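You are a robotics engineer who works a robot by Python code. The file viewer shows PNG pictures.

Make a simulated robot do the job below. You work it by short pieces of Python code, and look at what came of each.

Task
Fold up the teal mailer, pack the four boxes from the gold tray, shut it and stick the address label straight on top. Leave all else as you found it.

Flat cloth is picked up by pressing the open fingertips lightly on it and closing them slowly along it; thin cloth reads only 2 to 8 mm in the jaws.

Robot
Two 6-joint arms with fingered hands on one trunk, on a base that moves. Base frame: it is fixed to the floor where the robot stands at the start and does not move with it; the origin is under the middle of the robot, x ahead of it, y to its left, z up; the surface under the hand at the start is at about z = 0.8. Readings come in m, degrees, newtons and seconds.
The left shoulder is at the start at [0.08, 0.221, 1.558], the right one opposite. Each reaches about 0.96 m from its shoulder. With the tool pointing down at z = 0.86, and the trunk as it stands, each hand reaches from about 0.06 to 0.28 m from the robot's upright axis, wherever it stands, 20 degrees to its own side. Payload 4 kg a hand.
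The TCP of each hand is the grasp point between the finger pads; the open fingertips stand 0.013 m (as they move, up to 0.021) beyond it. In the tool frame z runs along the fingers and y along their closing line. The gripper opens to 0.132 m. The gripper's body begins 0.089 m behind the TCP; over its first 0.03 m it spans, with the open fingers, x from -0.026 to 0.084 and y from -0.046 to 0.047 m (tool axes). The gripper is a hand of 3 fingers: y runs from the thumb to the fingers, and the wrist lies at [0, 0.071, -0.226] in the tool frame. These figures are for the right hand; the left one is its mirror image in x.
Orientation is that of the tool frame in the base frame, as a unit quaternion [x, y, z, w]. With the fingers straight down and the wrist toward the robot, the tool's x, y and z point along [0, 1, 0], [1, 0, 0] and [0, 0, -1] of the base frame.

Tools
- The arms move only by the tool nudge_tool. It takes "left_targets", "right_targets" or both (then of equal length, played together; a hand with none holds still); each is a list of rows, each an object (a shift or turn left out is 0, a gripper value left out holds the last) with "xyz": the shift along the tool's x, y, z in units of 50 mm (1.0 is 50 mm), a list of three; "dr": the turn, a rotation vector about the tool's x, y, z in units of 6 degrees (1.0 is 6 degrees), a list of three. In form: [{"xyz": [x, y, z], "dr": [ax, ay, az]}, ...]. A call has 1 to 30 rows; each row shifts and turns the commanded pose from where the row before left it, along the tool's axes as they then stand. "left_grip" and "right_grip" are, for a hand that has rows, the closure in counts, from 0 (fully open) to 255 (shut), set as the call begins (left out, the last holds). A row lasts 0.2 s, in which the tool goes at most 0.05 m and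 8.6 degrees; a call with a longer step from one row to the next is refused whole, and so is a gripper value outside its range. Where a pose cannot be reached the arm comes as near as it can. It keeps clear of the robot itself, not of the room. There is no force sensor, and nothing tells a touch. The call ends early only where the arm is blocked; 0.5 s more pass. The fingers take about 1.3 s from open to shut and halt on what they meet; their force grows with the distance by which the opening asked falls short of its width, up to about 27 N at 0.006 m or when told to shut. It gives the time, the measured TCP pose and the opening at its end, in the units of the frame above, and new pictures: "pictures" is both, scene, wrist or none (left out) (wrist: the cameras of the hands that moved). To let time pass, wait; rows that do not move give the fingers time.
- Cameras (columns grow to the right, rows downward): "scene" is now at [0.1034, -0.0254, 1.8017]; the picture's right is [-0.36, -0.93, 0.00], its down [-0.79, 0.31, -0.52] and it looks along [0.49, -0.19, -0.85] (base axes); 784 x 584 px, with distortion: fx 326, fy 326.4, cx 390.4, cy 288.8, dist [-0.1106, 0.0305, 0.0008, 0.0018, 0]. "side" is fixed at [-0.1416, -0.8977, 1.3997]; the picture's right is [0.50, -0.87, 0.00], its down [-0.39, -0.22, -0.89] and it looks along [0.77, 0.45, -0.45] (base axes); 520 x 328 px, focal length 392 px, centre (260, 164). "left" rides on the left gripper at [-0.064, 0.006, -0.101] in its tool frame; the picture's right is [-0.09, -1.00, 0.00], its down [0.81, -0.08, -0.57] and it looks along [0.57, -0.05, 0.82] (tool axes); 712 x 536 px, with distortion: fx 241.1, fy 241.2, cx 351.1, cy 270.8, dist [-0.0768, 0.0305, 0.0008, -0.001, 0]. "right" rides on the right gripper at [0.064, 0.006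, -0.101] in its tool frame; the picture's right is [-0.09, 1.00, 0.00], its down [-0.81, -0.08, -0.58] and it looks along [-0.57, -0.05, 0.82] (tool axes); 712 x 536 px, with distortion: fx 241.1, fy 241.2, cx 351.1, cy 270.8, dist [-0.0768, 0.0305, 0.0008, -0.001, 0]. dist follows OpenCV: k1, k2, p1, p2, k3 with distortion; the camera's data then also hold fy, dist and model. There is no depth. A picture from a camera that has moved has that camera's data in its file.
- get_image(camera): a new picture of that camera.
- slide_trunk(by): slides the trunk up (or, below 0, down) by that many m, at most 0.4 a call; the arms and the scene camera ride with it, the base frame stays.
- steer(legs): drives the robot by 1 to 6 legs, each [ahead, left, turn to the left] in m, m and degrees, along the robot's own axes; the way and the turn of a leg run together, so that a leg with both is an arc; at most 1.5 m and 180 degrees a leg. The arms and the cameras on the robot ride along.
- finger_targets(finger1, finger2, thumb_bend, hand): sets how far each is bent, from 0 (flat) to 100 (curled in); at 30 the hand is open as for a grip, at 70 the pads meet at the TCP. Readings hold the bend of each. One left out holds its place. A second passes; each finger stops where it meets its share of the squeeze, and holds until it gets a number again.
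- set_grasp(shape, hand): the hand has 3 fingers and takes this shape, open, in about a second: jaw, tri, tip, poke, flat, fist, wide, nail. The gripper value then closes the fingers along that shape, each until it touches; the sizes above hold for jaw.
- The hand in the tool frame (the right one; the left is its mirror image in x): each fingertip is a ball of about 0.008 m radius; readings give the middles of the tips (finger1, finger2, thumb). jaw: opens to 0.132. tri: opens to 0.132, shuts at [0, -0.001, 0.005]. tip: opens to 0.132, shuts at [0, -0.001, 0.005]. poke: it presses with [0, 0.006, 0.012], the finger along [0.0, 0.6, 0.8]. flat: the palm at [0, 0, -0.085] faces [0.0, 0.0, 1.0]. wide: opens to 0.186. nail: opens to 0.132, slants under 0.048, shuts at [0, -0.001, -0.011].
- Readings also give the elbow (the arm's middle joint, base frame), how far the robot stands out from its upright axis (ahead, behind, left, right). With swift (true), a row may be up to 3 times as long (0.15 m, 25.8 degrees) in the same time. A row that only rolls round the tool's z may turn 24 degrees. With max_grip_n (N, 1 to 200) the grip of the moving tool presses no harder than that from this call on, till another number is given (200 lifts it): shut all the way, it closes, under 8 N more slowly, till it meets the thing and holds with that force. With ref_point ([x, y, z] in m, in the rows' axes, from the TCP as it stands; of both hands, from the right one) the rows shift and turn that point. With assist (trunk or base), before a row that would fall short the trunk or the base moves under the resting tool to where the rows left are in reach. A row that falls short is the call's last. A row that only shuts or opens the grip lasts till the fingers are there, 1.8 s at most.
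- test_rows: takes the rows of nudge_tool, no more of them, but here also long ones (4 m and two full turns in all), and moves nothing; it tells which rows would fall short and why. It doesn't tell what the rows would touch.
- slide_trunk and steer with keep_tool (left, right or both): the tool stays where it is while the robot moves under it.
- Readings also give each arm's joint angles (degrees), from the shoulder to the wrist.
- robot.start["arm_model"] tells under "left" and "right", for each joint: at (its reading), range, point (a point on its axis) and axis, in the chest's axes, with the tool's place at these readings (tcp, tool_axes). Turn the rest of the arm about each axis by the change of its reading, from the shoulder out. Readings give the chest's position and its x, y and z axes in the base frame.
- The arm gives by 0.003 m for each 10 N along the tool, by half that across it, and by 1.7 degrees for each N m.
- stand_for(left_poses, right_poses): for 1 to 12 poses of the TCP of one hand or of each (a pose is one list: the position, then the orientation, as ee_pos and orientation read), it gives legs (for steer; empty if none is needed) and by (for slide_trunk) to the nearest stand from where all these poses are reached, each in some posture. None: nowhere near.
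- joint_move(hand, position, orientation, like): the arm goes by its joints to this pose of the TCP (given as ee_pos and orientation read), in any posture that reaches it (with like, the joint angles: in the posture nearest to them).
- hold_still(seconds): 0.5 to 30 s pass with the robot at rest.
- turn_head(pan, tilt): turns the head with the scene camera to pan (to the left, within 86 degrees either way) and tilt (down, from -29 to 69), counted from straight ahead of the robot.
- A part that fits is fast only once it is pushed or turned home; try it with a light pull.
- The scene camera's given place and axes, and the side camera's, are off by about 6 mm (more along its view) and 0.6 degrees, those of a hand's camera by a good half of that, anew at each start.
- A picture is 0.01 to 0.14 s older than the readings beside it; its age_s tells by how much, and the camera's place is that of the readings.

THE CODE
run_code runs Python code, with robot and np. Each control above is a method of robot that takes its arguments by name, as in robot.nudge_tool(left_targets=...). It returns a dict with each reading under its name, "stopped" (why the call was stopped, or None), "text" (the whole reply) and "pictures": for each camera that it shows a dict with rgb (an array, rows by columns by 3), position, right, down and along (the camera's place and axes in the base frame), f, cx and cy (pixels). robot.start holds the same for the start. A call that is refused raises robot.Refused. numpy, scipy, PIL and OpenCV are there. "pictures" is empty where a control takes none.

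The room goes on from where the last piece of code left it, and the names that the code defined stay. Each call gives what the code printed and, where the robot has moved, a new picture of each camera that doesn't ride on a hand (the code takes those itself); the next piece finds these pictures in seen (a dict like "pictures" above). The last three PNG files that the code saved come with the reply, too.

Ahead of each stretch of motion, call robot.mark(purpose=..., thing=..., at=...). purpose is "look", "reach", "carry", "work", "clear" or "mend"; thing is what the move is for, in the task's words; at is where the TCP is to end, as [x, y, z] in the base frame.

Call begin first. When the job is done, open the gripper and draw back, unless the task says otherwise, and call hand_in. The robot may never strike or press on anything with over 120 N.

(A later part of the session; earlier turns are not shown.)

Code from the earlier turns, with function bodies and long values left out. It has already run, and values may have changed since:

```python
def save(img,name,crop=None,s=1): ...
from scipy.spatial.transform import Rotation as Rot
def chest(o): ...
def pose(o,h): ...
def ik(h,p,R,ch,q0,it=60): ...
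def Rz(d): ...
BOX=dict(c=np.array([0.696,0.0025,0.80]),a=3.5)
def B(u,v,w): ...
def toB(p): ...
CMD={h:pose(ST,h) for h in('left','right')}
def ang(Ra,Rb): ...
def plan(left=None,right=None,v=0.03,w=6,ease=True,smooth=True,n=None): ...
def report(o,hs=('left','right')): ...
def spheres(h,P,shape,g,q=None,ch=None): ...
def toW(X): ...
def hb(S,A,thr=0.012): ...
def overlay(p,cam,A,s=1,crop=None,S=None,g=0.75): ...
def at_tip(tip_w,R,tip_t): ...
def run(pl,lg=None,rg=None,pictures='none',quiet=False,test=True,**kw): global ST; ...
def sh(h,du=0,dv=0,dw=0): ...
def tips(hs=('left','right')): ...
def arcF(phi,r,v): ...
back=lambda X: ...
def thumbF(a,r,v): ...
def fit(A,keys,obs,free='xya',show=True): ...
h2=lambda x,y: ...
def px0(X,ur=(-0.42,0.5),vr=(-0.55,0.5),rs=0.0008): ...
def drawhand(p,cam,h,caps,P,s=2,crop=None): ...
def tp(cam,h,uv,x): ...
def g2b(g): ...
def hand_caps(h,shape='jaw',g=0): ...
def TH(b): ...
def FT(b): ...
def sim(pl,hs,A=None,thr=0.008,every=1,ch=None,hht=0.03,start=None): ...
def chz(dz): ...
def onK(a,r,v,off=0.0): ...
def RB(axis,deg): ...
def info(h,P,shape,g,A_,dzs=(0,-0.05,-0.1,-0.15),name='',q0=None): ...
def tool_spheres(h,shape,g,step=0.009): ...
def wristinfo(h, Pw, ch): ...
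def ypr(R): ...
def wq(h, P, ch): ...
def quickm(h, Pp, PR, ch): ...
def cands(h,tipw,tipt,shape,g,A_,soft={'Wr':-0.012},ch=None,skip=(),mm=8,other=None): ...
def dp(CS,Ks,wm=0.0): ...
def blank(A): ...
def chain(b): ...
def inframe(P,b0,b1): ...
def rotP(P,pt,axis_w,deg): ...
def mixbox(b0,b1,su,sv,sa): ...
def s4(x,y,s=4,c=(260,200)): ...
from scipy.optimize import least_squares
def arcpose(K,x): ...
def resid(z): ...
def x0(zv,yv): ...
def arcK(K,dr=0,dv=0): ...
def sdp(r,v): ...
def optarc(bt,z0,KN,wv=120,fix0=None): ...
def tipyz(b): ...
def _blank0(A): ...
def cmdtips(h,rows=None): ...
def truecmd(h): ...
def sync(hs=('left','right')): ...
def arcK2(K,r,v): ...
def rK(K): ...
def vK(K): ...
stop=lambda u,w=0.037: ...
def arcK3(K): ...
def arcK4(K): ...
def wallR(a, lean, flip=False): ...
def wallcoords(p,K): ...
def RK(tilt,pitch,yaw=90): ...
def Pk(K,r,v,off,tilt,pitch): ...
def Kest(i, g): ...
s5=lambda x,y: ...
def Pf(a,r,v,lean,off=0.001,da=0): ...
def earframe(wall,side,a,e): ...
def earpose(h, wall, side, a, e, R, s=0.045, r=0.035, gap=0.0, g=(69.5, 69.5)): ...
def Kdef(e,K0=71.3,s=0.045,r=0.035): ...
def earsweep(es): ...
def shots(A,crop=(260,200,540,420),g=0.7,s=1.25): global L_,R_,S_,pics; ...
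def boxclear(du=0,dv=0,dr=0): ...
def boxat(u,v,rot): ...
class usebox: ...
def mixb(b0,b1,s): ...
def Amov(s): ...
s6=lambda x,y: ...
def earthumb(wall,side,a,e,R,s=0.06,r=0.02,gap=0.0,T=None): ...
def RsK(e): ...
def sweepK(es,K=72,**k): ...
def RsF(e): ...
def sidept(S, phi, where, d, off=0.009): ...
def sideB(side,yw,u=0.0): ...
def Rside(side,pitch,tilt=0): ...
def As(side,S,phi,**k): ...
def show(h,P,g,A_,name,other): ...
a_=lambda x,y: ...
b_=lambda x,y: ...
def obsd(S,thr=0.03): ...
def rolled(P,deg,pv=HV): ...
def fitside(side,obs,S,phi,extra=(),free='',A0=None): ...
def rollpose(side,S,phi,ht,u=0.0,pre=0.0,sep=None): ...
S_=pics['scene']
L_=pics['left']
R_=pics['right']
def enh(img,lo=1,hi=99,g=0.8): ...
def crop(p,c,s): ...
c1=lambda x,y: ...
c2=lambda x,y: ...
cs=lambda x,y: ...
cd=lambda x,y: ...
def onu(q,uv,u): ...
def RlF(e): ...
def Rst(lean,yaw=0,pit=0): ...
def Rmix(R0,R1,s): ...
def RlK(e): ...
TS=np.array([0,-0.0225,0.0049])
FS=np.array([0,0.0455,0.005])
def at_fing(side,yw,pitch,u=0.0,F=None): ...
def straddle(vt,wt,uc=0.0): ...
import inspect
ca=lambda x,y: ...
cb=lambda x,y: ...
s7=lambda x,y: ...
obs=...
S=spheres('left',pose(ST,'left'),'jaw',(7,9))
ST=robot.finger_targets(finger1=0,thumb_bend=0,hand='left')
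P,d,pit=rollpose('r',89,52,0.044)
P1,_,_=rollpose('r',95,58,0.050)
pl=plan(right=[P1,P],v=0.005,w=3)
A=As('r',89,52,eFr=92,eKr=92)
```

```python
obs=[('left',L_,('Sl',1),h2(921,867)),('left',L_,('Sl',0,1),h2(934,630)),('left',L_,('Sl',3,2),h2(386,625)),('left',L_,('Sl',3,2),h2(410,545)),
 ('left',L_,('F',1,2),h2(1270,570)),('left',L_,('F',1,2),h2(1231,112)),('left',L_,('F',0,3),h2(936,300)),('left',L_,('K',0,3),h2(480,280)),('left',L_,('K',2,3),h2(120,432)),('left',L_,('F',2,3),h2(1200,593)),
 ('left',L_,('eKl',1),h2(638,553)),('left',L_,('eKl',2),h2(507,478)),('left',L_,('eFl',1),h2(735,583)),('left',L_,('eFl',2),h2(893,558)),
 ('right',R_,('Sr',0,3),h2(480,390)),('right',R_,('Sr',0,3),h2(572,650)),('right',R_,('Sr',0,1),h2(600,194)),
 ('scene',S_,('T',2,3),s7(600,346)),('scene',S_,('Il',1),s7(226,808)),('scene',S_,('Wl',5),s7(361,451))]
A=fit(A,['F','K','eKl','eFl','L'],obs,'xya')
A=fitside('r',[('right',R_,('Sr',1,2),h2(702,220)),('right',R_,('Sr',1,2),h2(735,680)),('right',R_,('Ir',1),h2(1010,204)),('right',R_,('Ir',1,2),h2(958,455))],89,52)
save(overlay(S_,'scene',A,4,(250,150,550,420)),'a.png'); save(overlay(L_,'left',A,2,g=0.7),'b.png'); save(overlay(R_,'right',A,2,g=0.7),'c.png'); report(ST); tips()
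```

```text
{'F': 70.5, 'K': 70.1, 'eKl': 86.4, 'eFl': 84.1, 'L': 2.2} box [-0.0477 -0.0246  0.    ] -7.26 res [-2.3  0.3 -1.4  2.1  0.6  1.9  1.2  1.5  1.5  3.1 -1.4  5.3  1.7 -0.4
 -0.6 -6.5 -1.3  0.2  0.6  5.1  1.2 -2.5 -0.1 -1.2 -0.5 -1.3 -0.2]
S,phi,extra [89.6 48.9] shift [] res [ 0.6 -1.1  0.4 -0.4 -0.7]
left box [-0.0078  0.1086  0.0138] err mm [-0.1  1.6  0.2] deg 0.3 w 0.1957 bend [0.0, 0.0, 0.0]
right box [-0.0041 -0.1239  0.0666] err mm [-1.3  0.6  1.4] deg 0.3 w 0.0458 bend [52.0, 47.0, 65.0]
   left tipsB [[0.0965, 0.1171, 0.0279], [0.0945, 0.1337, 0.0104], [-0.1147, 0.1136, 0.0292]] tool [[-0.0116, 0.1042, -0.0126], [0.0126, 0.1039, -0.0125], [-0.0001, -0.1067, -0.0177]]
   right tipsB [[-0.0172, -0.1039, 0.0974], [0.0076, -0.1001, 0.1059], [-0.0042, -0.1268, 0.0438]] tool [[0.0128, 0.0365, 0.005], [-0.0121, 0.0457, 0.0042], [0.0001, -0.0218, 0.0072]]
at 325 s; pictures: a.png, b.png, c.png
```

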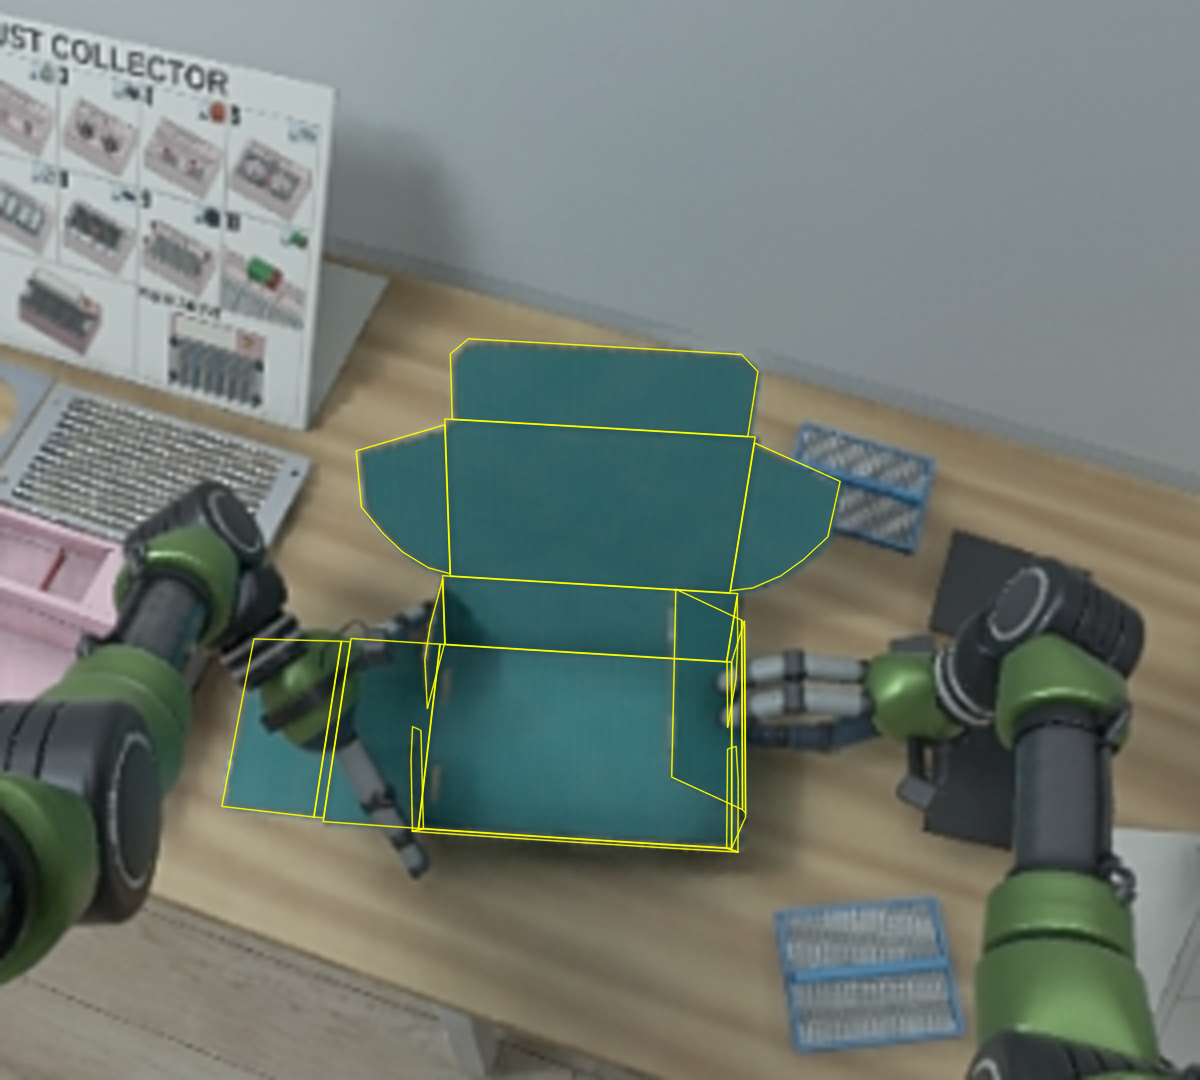

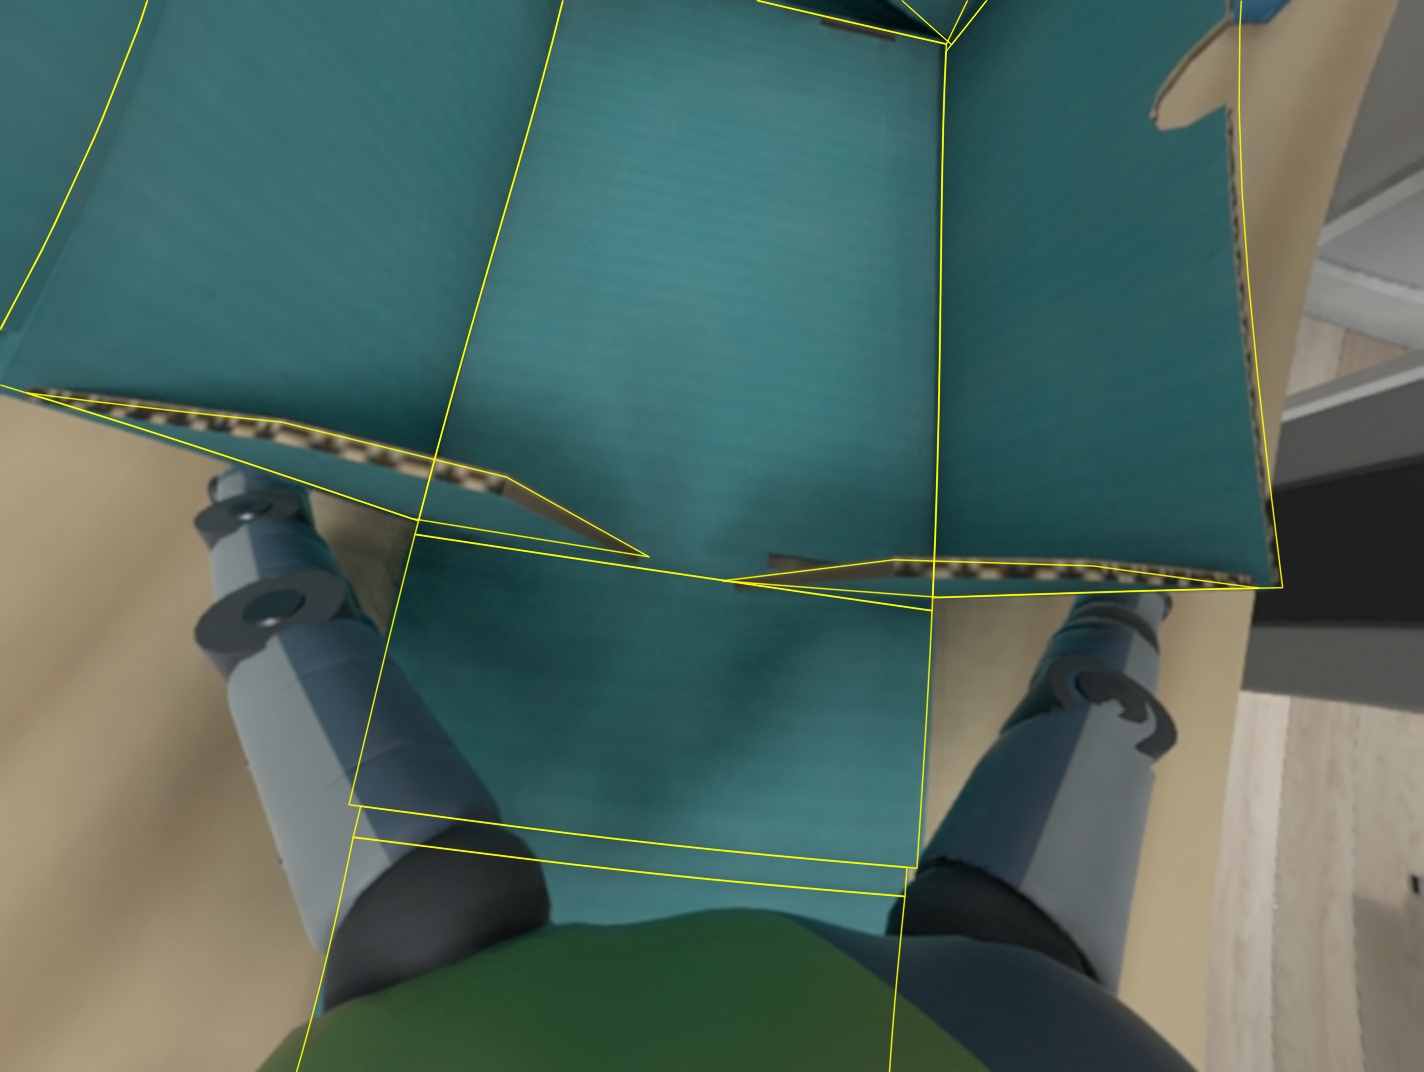

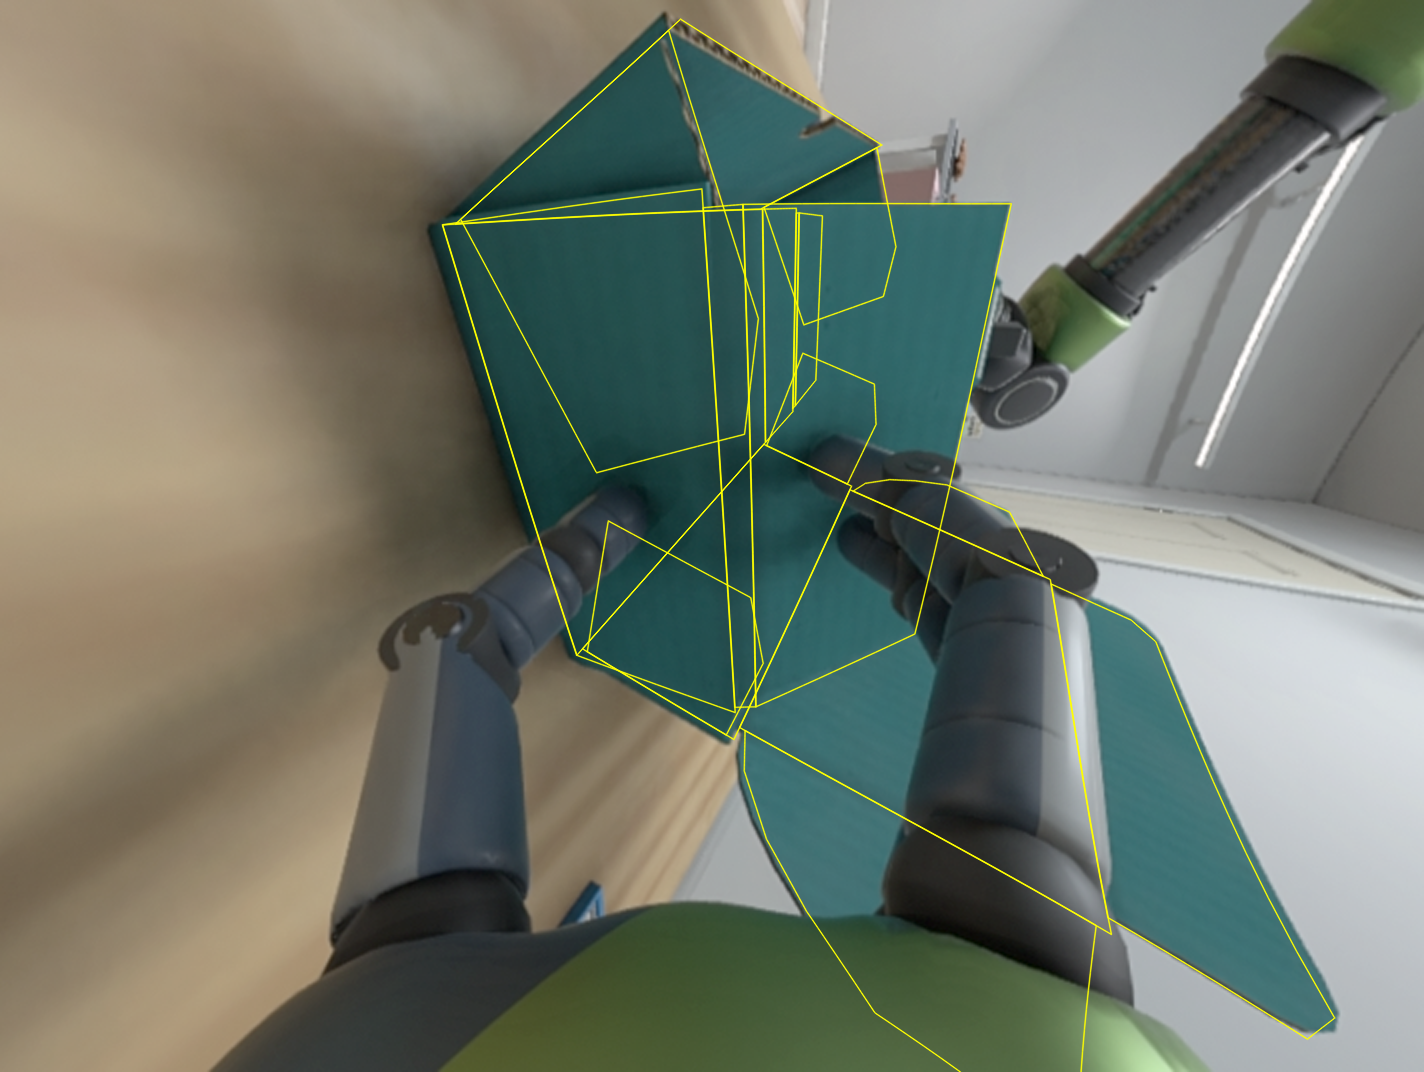

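```python
T0=np.array([0,-0.1055,-0.0168]); F1=np.array([-0.012,0.104,-0.0128]); F2=np.array([0.0126,0.1039,-0.0125])
DL=np.array([0,0.4,0.917])
def cornerd(P,tip,sg,ang_):
    # distance of the distal link's axis from the wall's outer left corner
    a=toB(P[0]+P[1]@tip); b=toB(P[0]+P[1]@(tip-0.028*DL*[1,np.sign(tip[1]),1])); X=a+np.linspace(0,1,40)[:,None]*(b-a)
    th=np.radians(ang_); n=np.array([sg*np.sin(th),0,-np.cos(th)]); d=(X-[sg*0.079,0,-0.001])@n; dv=X[:,1]-0.1145
    return np.hypot(np.maximum(d,0),np.maximum(dv,0)).min()
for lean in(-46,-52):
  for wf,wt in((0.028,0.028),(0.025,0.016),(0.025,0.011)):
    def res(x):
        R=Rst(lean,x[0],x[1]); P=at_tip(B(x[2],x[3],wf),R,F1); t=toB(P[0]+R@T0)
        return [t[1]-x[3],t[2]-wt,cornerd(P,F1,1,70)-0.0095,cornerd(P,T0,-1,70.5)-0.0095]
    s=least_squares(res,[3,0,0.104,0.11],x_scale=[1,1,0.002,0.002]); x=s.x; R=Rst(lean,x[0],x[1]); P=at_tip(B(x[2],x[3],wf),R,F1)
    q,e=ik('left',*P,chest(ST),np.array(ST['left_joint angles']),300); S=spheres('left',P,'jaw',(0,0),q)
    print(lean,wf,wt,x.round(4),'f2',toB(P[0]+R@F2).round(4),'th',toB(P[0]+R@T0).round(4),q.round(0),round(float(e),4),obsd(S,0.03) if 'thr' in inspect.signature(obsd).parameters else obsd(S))
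```

```text
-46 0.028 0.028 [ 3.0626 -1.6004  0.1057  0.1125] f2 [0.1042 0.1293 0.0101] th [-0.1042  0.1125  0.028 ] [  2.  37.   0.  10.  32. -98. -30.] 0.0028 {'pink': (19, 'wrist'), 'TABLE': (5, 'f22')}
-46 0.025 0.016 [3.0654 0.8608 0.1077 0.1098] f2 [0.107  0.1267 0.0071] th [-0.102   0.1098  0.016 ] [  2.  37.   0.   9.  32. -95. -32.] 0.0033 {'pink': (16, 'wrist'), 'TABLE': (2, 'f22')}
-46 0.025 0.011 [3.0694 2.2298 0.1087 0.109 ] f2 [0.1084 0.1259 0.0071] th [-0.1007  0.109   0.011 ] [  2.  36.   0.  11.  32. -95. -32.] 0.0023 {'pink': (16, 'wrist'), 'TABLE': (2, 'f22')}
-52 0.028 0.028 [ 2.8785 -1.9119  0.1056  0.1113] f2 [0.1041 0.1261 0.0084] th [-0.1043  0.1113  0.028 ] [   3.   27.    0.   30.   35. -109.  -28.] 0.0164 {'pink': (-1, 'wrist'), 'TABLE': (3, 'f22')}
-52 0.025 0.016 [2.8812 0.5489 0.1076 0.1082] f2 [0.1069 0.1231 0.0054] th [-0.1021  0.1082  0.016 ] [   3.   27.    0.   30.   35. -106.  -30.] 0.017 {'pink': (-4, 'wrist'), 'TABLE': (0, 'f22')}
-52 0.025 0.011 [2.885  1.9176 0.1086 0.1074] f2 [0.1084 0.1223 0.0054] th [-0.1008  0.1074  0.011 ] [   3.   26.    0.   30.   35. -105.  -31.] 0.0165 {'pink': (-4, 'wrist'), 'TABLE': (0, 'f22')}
at 325 s; pictures: none, as the robot has not moved
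```

```python
def earball(nm,A_,l=0.040,up=0.008):
    X=blank(A_)[nm]; h=(X[4]-X[0])/np.linalg.norm(X[4]-X[0]); d=X[3]-X[4]; d-=h*(d@h); d/=np.linalg.norm(d); n=np.cross(h,d); n*=np.sign(n[1]*X[0][1])
    return X[4]+l*d+up*h+0.0015*n
def earpose(A_,lean,l=0.040,press=0.0,lift=0.0):
    a=earball('eFl',A_,l); b=earball('eKl',A_,l); D=np.linalg.norm(b-a); y=np.sqrt(D*D-0.012**2)/2; g=(0.0745-y)/0.066*255
    tf=np.array([0.012,y-0.0005,0.005]); tt=np.array([0,-y-0.0005,0.004]); R0=wallR(90,lean)
    v0=R0@(tf-tt); v1=Rz(BOX['a'])@(b-a); R=Rot.align_vectors([v1],[v0])[0].as_matrix()@R0
    return at_tip(toW((a+b)/2+[0,0,lift-press]),R,(tf+tt)/2),g,a,b
for lean in(-25,-32,-40):
    for th in(70,80,90):
        A_=dict(A,F=th,K=th); P,g,a,b=earpose(A_,lean)
        q,e=ik('left',*P,chest(ST),np.array(ST['left_joint angles']),300); S=spheres('left',P,'jaw',g,q)
        print(lean,th,int(g),a.round(4),b.round(4),q.round(0),round(float(e),4),str(hb(S,A_,0.025)).replace("'",""),obsd(S))
```

```text
-25 70 32 [-0.0664  0.1191  0.0869] [0.0663 0.1175 0.0869] [  -6.   17.    0.   70.   21. -115.   -6.] 0.0695 {eFl: (2, th2), eKl: (2, f22)} {}
-25 80 90 [-0.0515  0.1191  0.0837] [0.0513 0.1175 0.0837] [  -6.   17.    0.   70.   20. -115.   -8.] 0.0654 {eFl: (2, th2), eKl: (2, f22), Wl: (24, f20)} {}
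-25 90 145 [-0.0374  0.1191  0.078 ] [0.0372 0.1175 0.078 ] [  -6.   17.    0.   69.   18. -115.  -11.] 0.0575 {L: (13, f10), eFl: (2, th2), eKl: (2, f22), Wl: (4, f20)} {}
-32 70 32 [-0.0664  0.1191  0.0869] [0.0663 0.1175 0.0869] [  -3.   17.    0.   68.   25. -115.  -11.] 0.0646 {eFl: (2, th2), eKl: (2, f22)} {}
-32 80 90 [-0.0515  0.1191  0.0837] [0.0513 0.1175 0.0837] [  -3.   17.    0.   67.   24. -115.  -13.] 0.0602 {eFl: (2, th2), eKl: (2, f22), Wl: (23, f20)} {}
-32 90 145 [-0.0374  0.1191  0.078 ] [0.0372 0.1175 0.078 ] [  -3.   17.    0.   66.   22. -115.  -17.] 0.052 {L: (16, f10), eFl: (2, th2), eKl: (2, f22), Wl: (4, f20)} {}
-40 70 32 [-0.0664  0.1191  0.0869] [0.0663 0.1175 0.0869] [   0.   19.    0.   63.   29. -115.  -17.] 0.0586 {eFl: (2, th2), eKl: (2, f22)} {}
-40 80 90 [-0.0515  0.1191  0.0837] [0.0513 0.1175 0.0837] [   0.   19.    0.   63.   28. -115.  -19.] 0.0539 {eFl: (2, th2), eKl: (2, f22), Wl: (21, f20)} {}
-40 90 145 [-0.0374  0.1191  0.078 ] [0.0372 0.1175 0.078 ] [  -0.   19.    0.   62.   26. -115.  -23.] 0.0451 {L: (20, f11), eFl: (2, th2), eKl: (2, f22), Wl: (4, f20)} {}
at 325 s; pictures: none, as the robot has not moved
```

```python
c=chest(ST)
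for lean in(-32,-45,-60):
  for dx,dz in((0,0.05),(0,0.075),(-0.03,0.05),(-0.03,0.075)):
    ch=(c[0]+[dx,0,dz],c[1]); o=[]
    for th,lift in((70,0.01),(90,-0.004)):
        A_=dict(A,F=th,K=th); P,g,a,b=earpose(A_,lean,lift=lift)
        q,e=ik('left',*P,ch,np.array(ST['left_joint angles']),300); o.append((q.round(0).astype(int).tolist(),round(float(e),4)))
    print(lean,dx,dz,o)
for dz in(0.05,0.075):
    ch=(c[0]+[0,0,dz],c[1])
    for nm,P in(('cur',CMD['right']),('130',rollpose('r',89.5,130,0.026)[0]),('close',at_tip(sideB('r',(-0.012,0.03)),Rside('r',5),TS))):
        q,e=ik('right',*P,ch,np.array(ST['right_joint angles']),300); print(dz,nm,q.round(0),round(float(e),4),obsd(spheres('right',P,'jaw',(47,64),q,ch)))
for dz in(-0.01,-0.02):
    ch=(c[0]+[0,0,dz],c[1]); R=Rst(-46,3.07,0.86); P=at_tip(B(0.1077,0.1098,0.025),R,F1); q,e=ik('left',*P,ch,np.array(ST['left_joint angles']),300); print('straddle',dz,q.round(0),round(float(e),4))
```

```text
-32 0 0.05 [([-3, 20, 0, 57, 23, -115, -15], 0.0175), ([-4, 21, 0, 51, 20, -113, -21], 0.0)]
-32 0 0.075 [([-3, 22, 0, 49, 22, -113, -17], 0.0), ([-4, 24, 0, 42, 19, -107, -23], 0.0)]
-32 -0.03 0.05 [([-3, 26, 0, 47, 22, -114, -17], 0.0), ([-3, 28, 0, 39, 19, -108, -23], 0.0)]
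-32 -0.03 0.075 [([-3, 30, 0, 36, 21, -108, -20], 0.0), ([-3, 35, 0, 22, 18, -99, -26], 0.0001)]
-45 0 0.05 [([2, 23, 0, 46, 29, -115, -27], 0.0043), ([2, 26, 0, 38, 25, -109, -34], 0.0)]
-45 0 0.075 [([2, 27, 0, 34, 27, -109, -31], 0.0), ([2, 35, 0, 16, 24, -98, -39], 0.0002)]
-45 -0.03 0.05 [([2, 32, 0, 31, 27, -110, -30], 0.0), ([1, 40, 0, 12, 24, -98, -39], 0.002)]
-45 -0.03 0.075 [([2, 44, 0, 3, 26, -96, -37], 0.0077), ([1, 30, 0, 30, 24, -104, -35], 0.0186)]
-60 0 0.05 [([6, 40, 0, 6, 31, -103, -49], 0.0056), ([6, 41, 0, 2, 29, -98, -54], 0.0204)]
-60 0 0.075 [([6, 27, 0, 30, 33, -111, -42], 0.0222), ([6, 26, 0, 30, 30, -108, -47], 0.0334)]
-60 -0.03 0.05 [([6, 30, 0, 30, 34, -114, -40], 0.0241), ([6, 29, 0, 30, 31, -110, -45], 0.0348)]
-60 -0.03 0.075 [([6, 29, 0, 30, 33, -112, -41], 0.0394), ([6, 28, 0, 30, 30, -108, -46], 0.0503)]
0.05 cur [  15.    9.    0.   60.   24.  -75. -111.] 0.0001 {}
0.05 130 [ -8.   5.   0.  73. -17. -81. -75.] 0.0 {}
0.05 close [-19.   9.   0.  66. -32. -90. -63.] 0.0 {}
0.075 cur [  15.   11.    0.   51.   25.  -70. -113.] 0.0 {}
0.075 130 [ -8.   7.   0.  66. -17. -77. -74.] 0.0 {}
0.075 close [-19.  11.   0.  59. -32. -86. -61.] 0.0001 {}
straddle -0.01 [   2.   31.    0.   24.   33. -103.  -27.] 0.0002
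straddle -0.02 [   2.   27.    0.   32.   33. -107.  -25.] 0.0
at 325 s; pictures: none, as the robot has not moved
```

```python
R=Rst(-46,3.07,0.86); Pa=at_tip(B(0.1085,0.1185,0.0265),R,F1); Pb=at_tip(B(0.1082,0.108,0.0255),R,F1)
robot.mark(purpose='mend',thing='front and back walls of the teal mailer',at=Pb[0].round(3).tolist())
ST=robot.slide_trunk(by=-0.012,keep_tool='both'); print(ST['stopped'],ST['chest position']); sync()
pl=plan(left=[Pa,Pb],v=0.005,smooth=False)
sim(pl,{'left':('jaw',0,(0,0)),'right':('jaw',0,(47,64))},A,0.008,1)
run(pl); shots(A,(250,150,550,420)); report(ST); tips()
```

```text
None [0.1796, -0.0001, 1.4971]
left rows 6 min margin 7 max err 0.0002 max joint step 5 end q [   2.   30.    0.   25.   33. -104.  -27.]
0  L{F: (8, th2), K: (1, f12), eFl: (8, th2), eKl: (1, f12), pink: (19, wrist), TABLE: (5, f22)}
1  L{F: (7, th2), K: (4, f12), eFl: (7, th2), eKl: (4, f12), pink: (17, wrist), TABLE: (4, f22)}
2  L{F: (6, th2), K: (7, f12), eFl: (6, th2), eKl: (7, f12), pink: (16, wrist), TABLE: (4, f22)}
3  L{F: (4, th2), K: (7, f12), eFl: (4, th2), eKl: (7, f12), pink: (16, wrist), TABLE: (3, f22)}
4  L{F: (2, th2), K: (4, f12), eFl: (2, th2), eKl: (4, f12), pink: (17, wrist), TABLE: (3, f22)}
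5  L{F: (0, th2), K: (2, f11), eFl: (0, th2), eKl: (2, f11), pink: (18, wrist), TABLE: (2, f22)}
left box [0.0037 0.1028 0.0072] err mm [-1.   1.2  0.7] deg 0.7 w 0.1897 bend [0.0, 0.0, 0.0]
left box [0.0037 0.1028 0.0072] err mm [-1.   1.2  0.7] deg 0.7 w 0.1897 bend [0.0, 0.0, 0.0]
right box [-0.003  -0.1263  0.0676] err mm [ 0.9 -1.6  2.1] deg 0.2 w 0.0465 bend [52.0, 47.0, 65.0]
   left tipsB [[0.1076, 0.1083, 0.0251], [0.1068, 0.125, 0.0076], [-0.0966, 0.1071, 0.0149]] tool [[-0.0116, 0.1042, -0.0126], [0.0126, 0.1039, -0.0125], [-0.0002, -0.1, -0.0121]]
   right tipsB [[-0.0155, -0.1059, 0.0993], [0.0087, -0.1022, 0.1068], [-0.0027, -0.1305, 0.0444]] tool [[0.0121, 0.0375, 0.0047], [-0.0121, 0.0457, 0.0042], [-0.0002, -0.0227, 0.0063]]
at 328 s; pictures: scene, side, a.png, b.png, c.png
```

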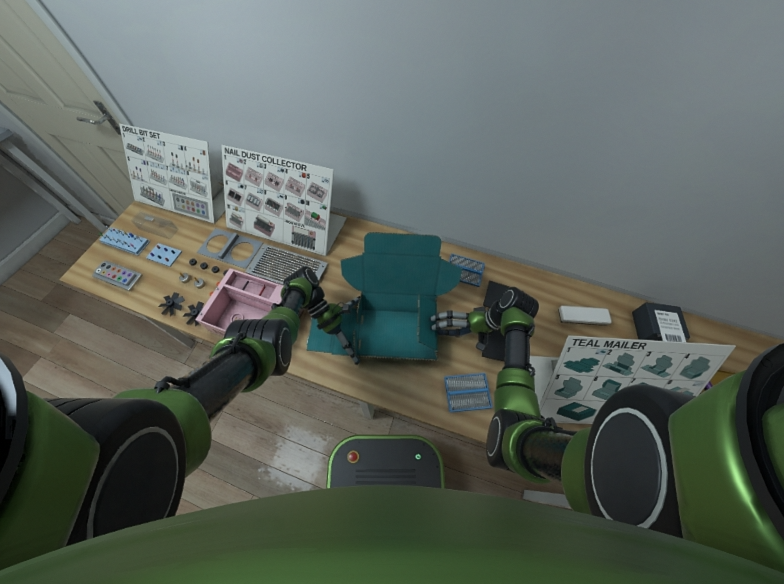

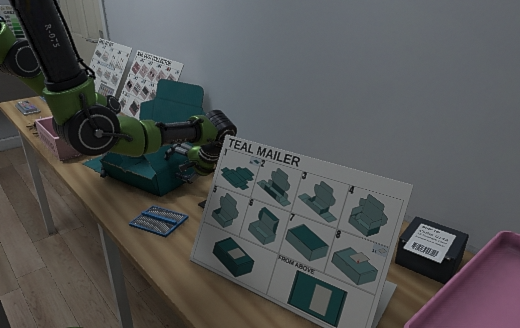

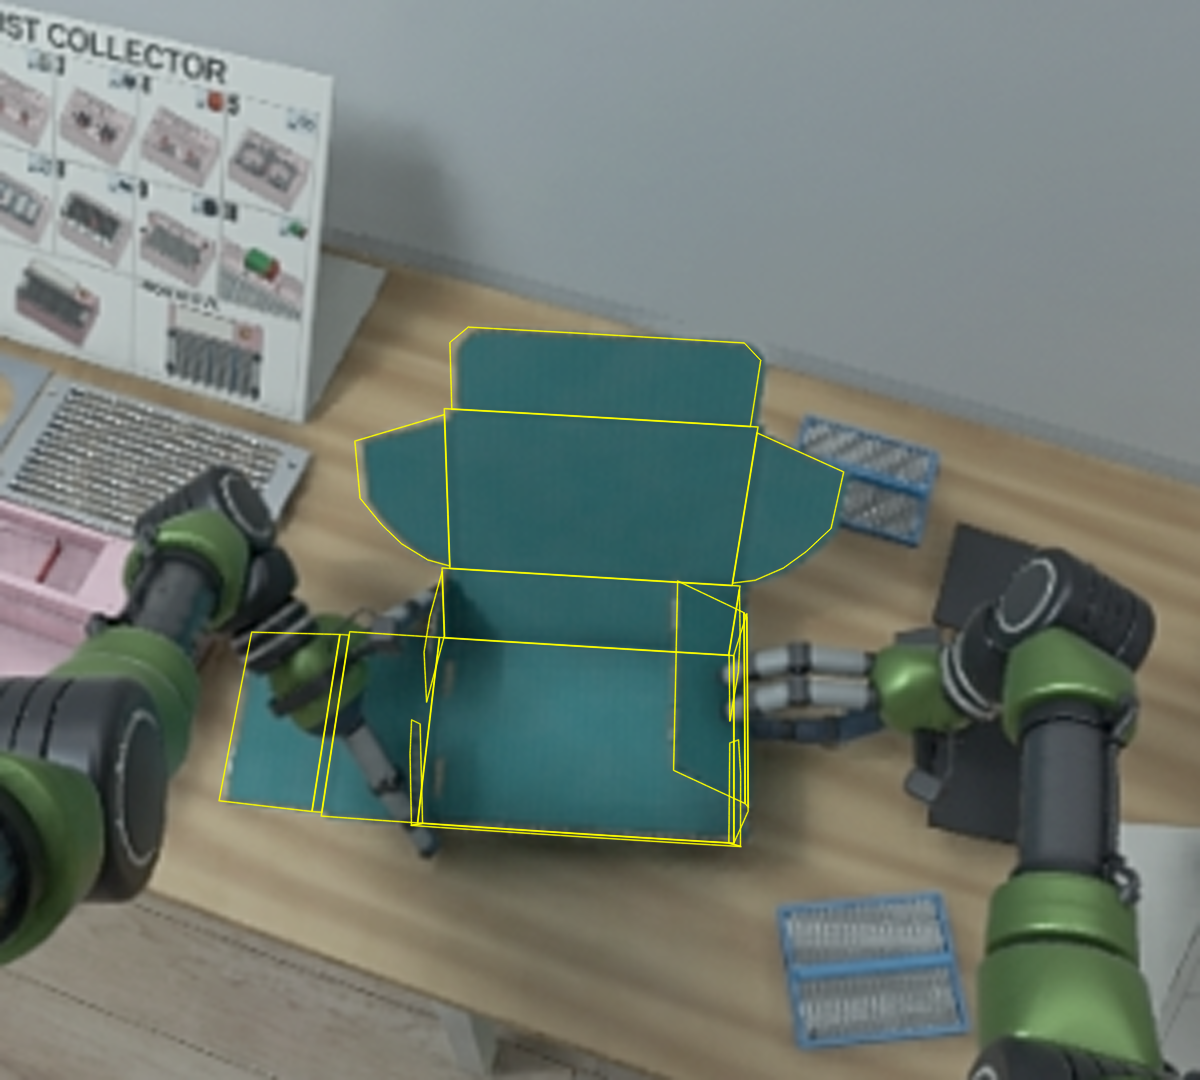

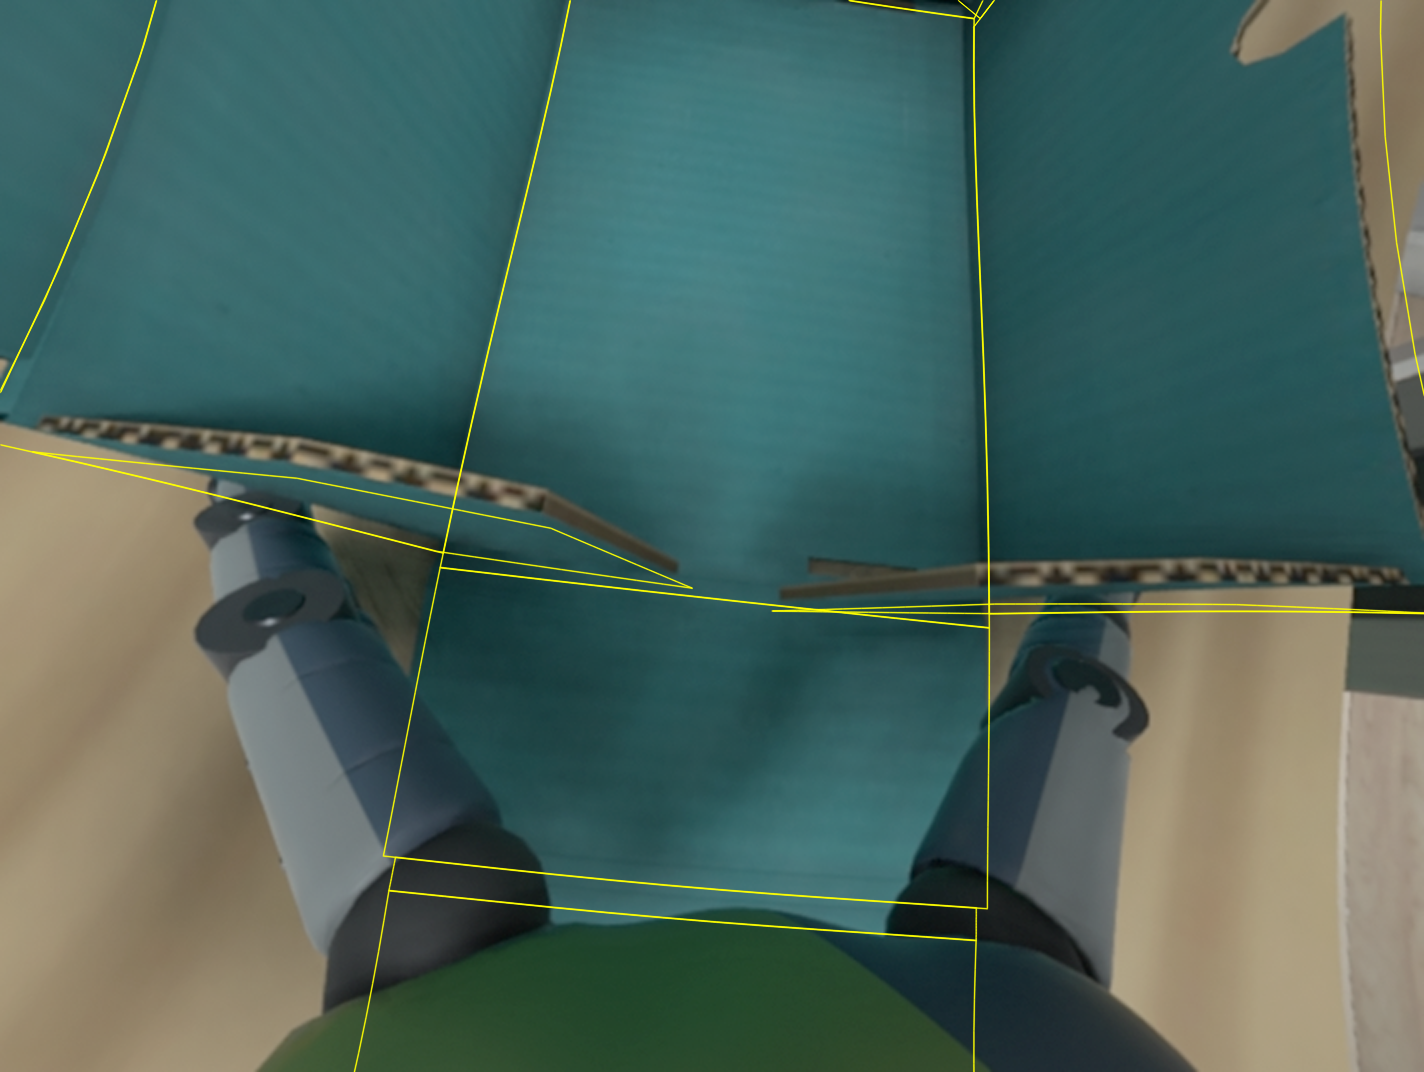

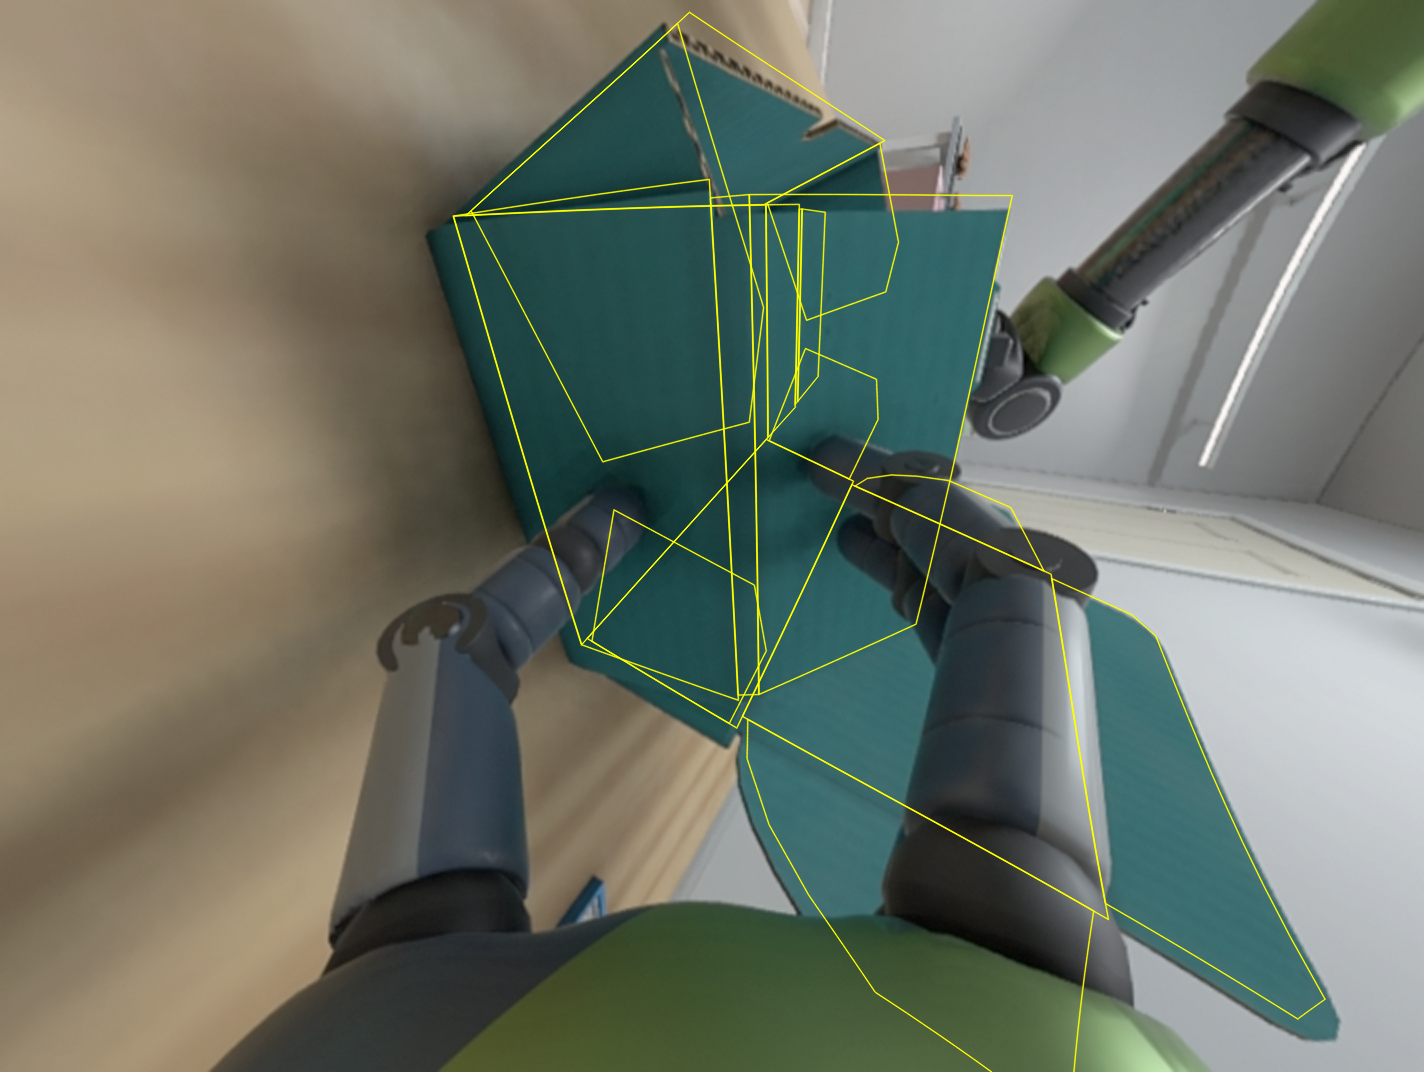

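```python
P1=sh('left',-0.004,0.014,0.003); P2=sh('left',-0.022,0.020,0.004)
pl=plan(left=[P1,P2],v=0.012)
sim(pl,{'left':('jaw',0,(0,0)),'right':('jaw',0,(47,64))},A,0.008,1)
for dz in np.arange(0.01,0.09,0.01):
    c=chest(ST); ch=(c[0]+[0,0,dz],c[1]); q,e=ik('left',*P2,c,np.array(ST['left_joint angles']),300)
    S=spheres('left',(P2[0]+[0,0,dz],P2[1]),'jaw',(0,0),q,ch); print(round(dz,2),str(hb(S,A,0.012)).replace("'",""),obsd(S))
print(ST['trunk travel left (down, up)'] if 'trunk travel left (down, up)' in ST else '')
```

```text
left rows 4 min margin 5 max err 0.0002 max joint step 5 end q [   4.   22.    0.   39.   32. -110.  -25.]
0  L{F: (5, th2), K: (6, f12), eFl: (5, th2), eKl: (6, f12), pink: (17, wrist), TABLE: (4, f22)}
1  L{pink: (16, wrist), TABLE: (6, f22)}
2  L{K: (7, f12), eKl: (7, f12), pink: (17, wrist)}
3  L{K: (7, f12), eKl: (6, f12), Sl: (6, f22), pink: (17, wrist)}
0.01 {K: (8, f12), eKl: (6, f12)} {}
0.02 {K: (10, f12), eKl: (6, f12)} {}
0.03 {K: (12, f12), eKl: (6, f12)} {}
0.04 {eKl: (5, f12)} {}
0.05 {eKl: (8, f12), Wl: (12, f12)} {}
0.06 {} {}
0.07 {} {}
0.08 {} {}
[-0.749, 0.091]
at 328 s; pictures: none, as the robot has not moved
```

```python
robot.mark(purpose='mend',thing='left ears of the teal mailer',at=(P2[0]+[0,0,0.087]).round(3).tolist())
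run(pl,quiet=True)
ST=robot.slide_trunk(by=0.087,keep_tool='right'); print(ST['stopped'],ST['chest position']); old=dict(CMD); sync()
for h in CMD: print(h,'cmd shift mm',((CMD[h][0]-old[h][0])@Rz(BOX['a'])*1000).round(1),round(ang(CMD[h][1],old[h][1]),2))
shots(A,(250,170,550,440)); report(ST); tips()
```

```text
None [0.1807, 0.0003, 1.5817]
left cmd shift mm [-0.4 -1.2 87.1] 0.09
right cmd shift mm [ 0.2 -0.   0.1] 0.03
left box [-0.0162  0.1209  0.0967] err mm [ 1.4  0.5 -0.9] deg 0.2 w 0.1932 bend [0.0, 0.0, 5.0]
right box [-0.0046 -0.1242  0.0654] err mm [-1.   0.6 -0.2] deg 0.4 w 0.0465 bend [52.0, 47.0, 65.0]
   left tipsB [[0.0875, 0.1276, 0.115], [0.0865, 0.1443, 0.0976], [-0.121, 0.126, 0.1062]] tool [[-0.0116, 0.1042, -0.0126], [0.0126, 0.1039, -0.0125], [-0.0002, -0.1042, -0.0153]]
   right tipsB [[-0.017, -0.1029, 0.0975], [0.0071, -0.1003, 0.1047], [-0.0047, -0.1277, 0.0419]] tool [[0.012, 0.0383, 0.0056], [-0.0121, 0.0457, 0.0042], [0.0001, -0.0227, 0.007]]
at 332 s; pictures: scene, side, a.png, b.png, c.png
```

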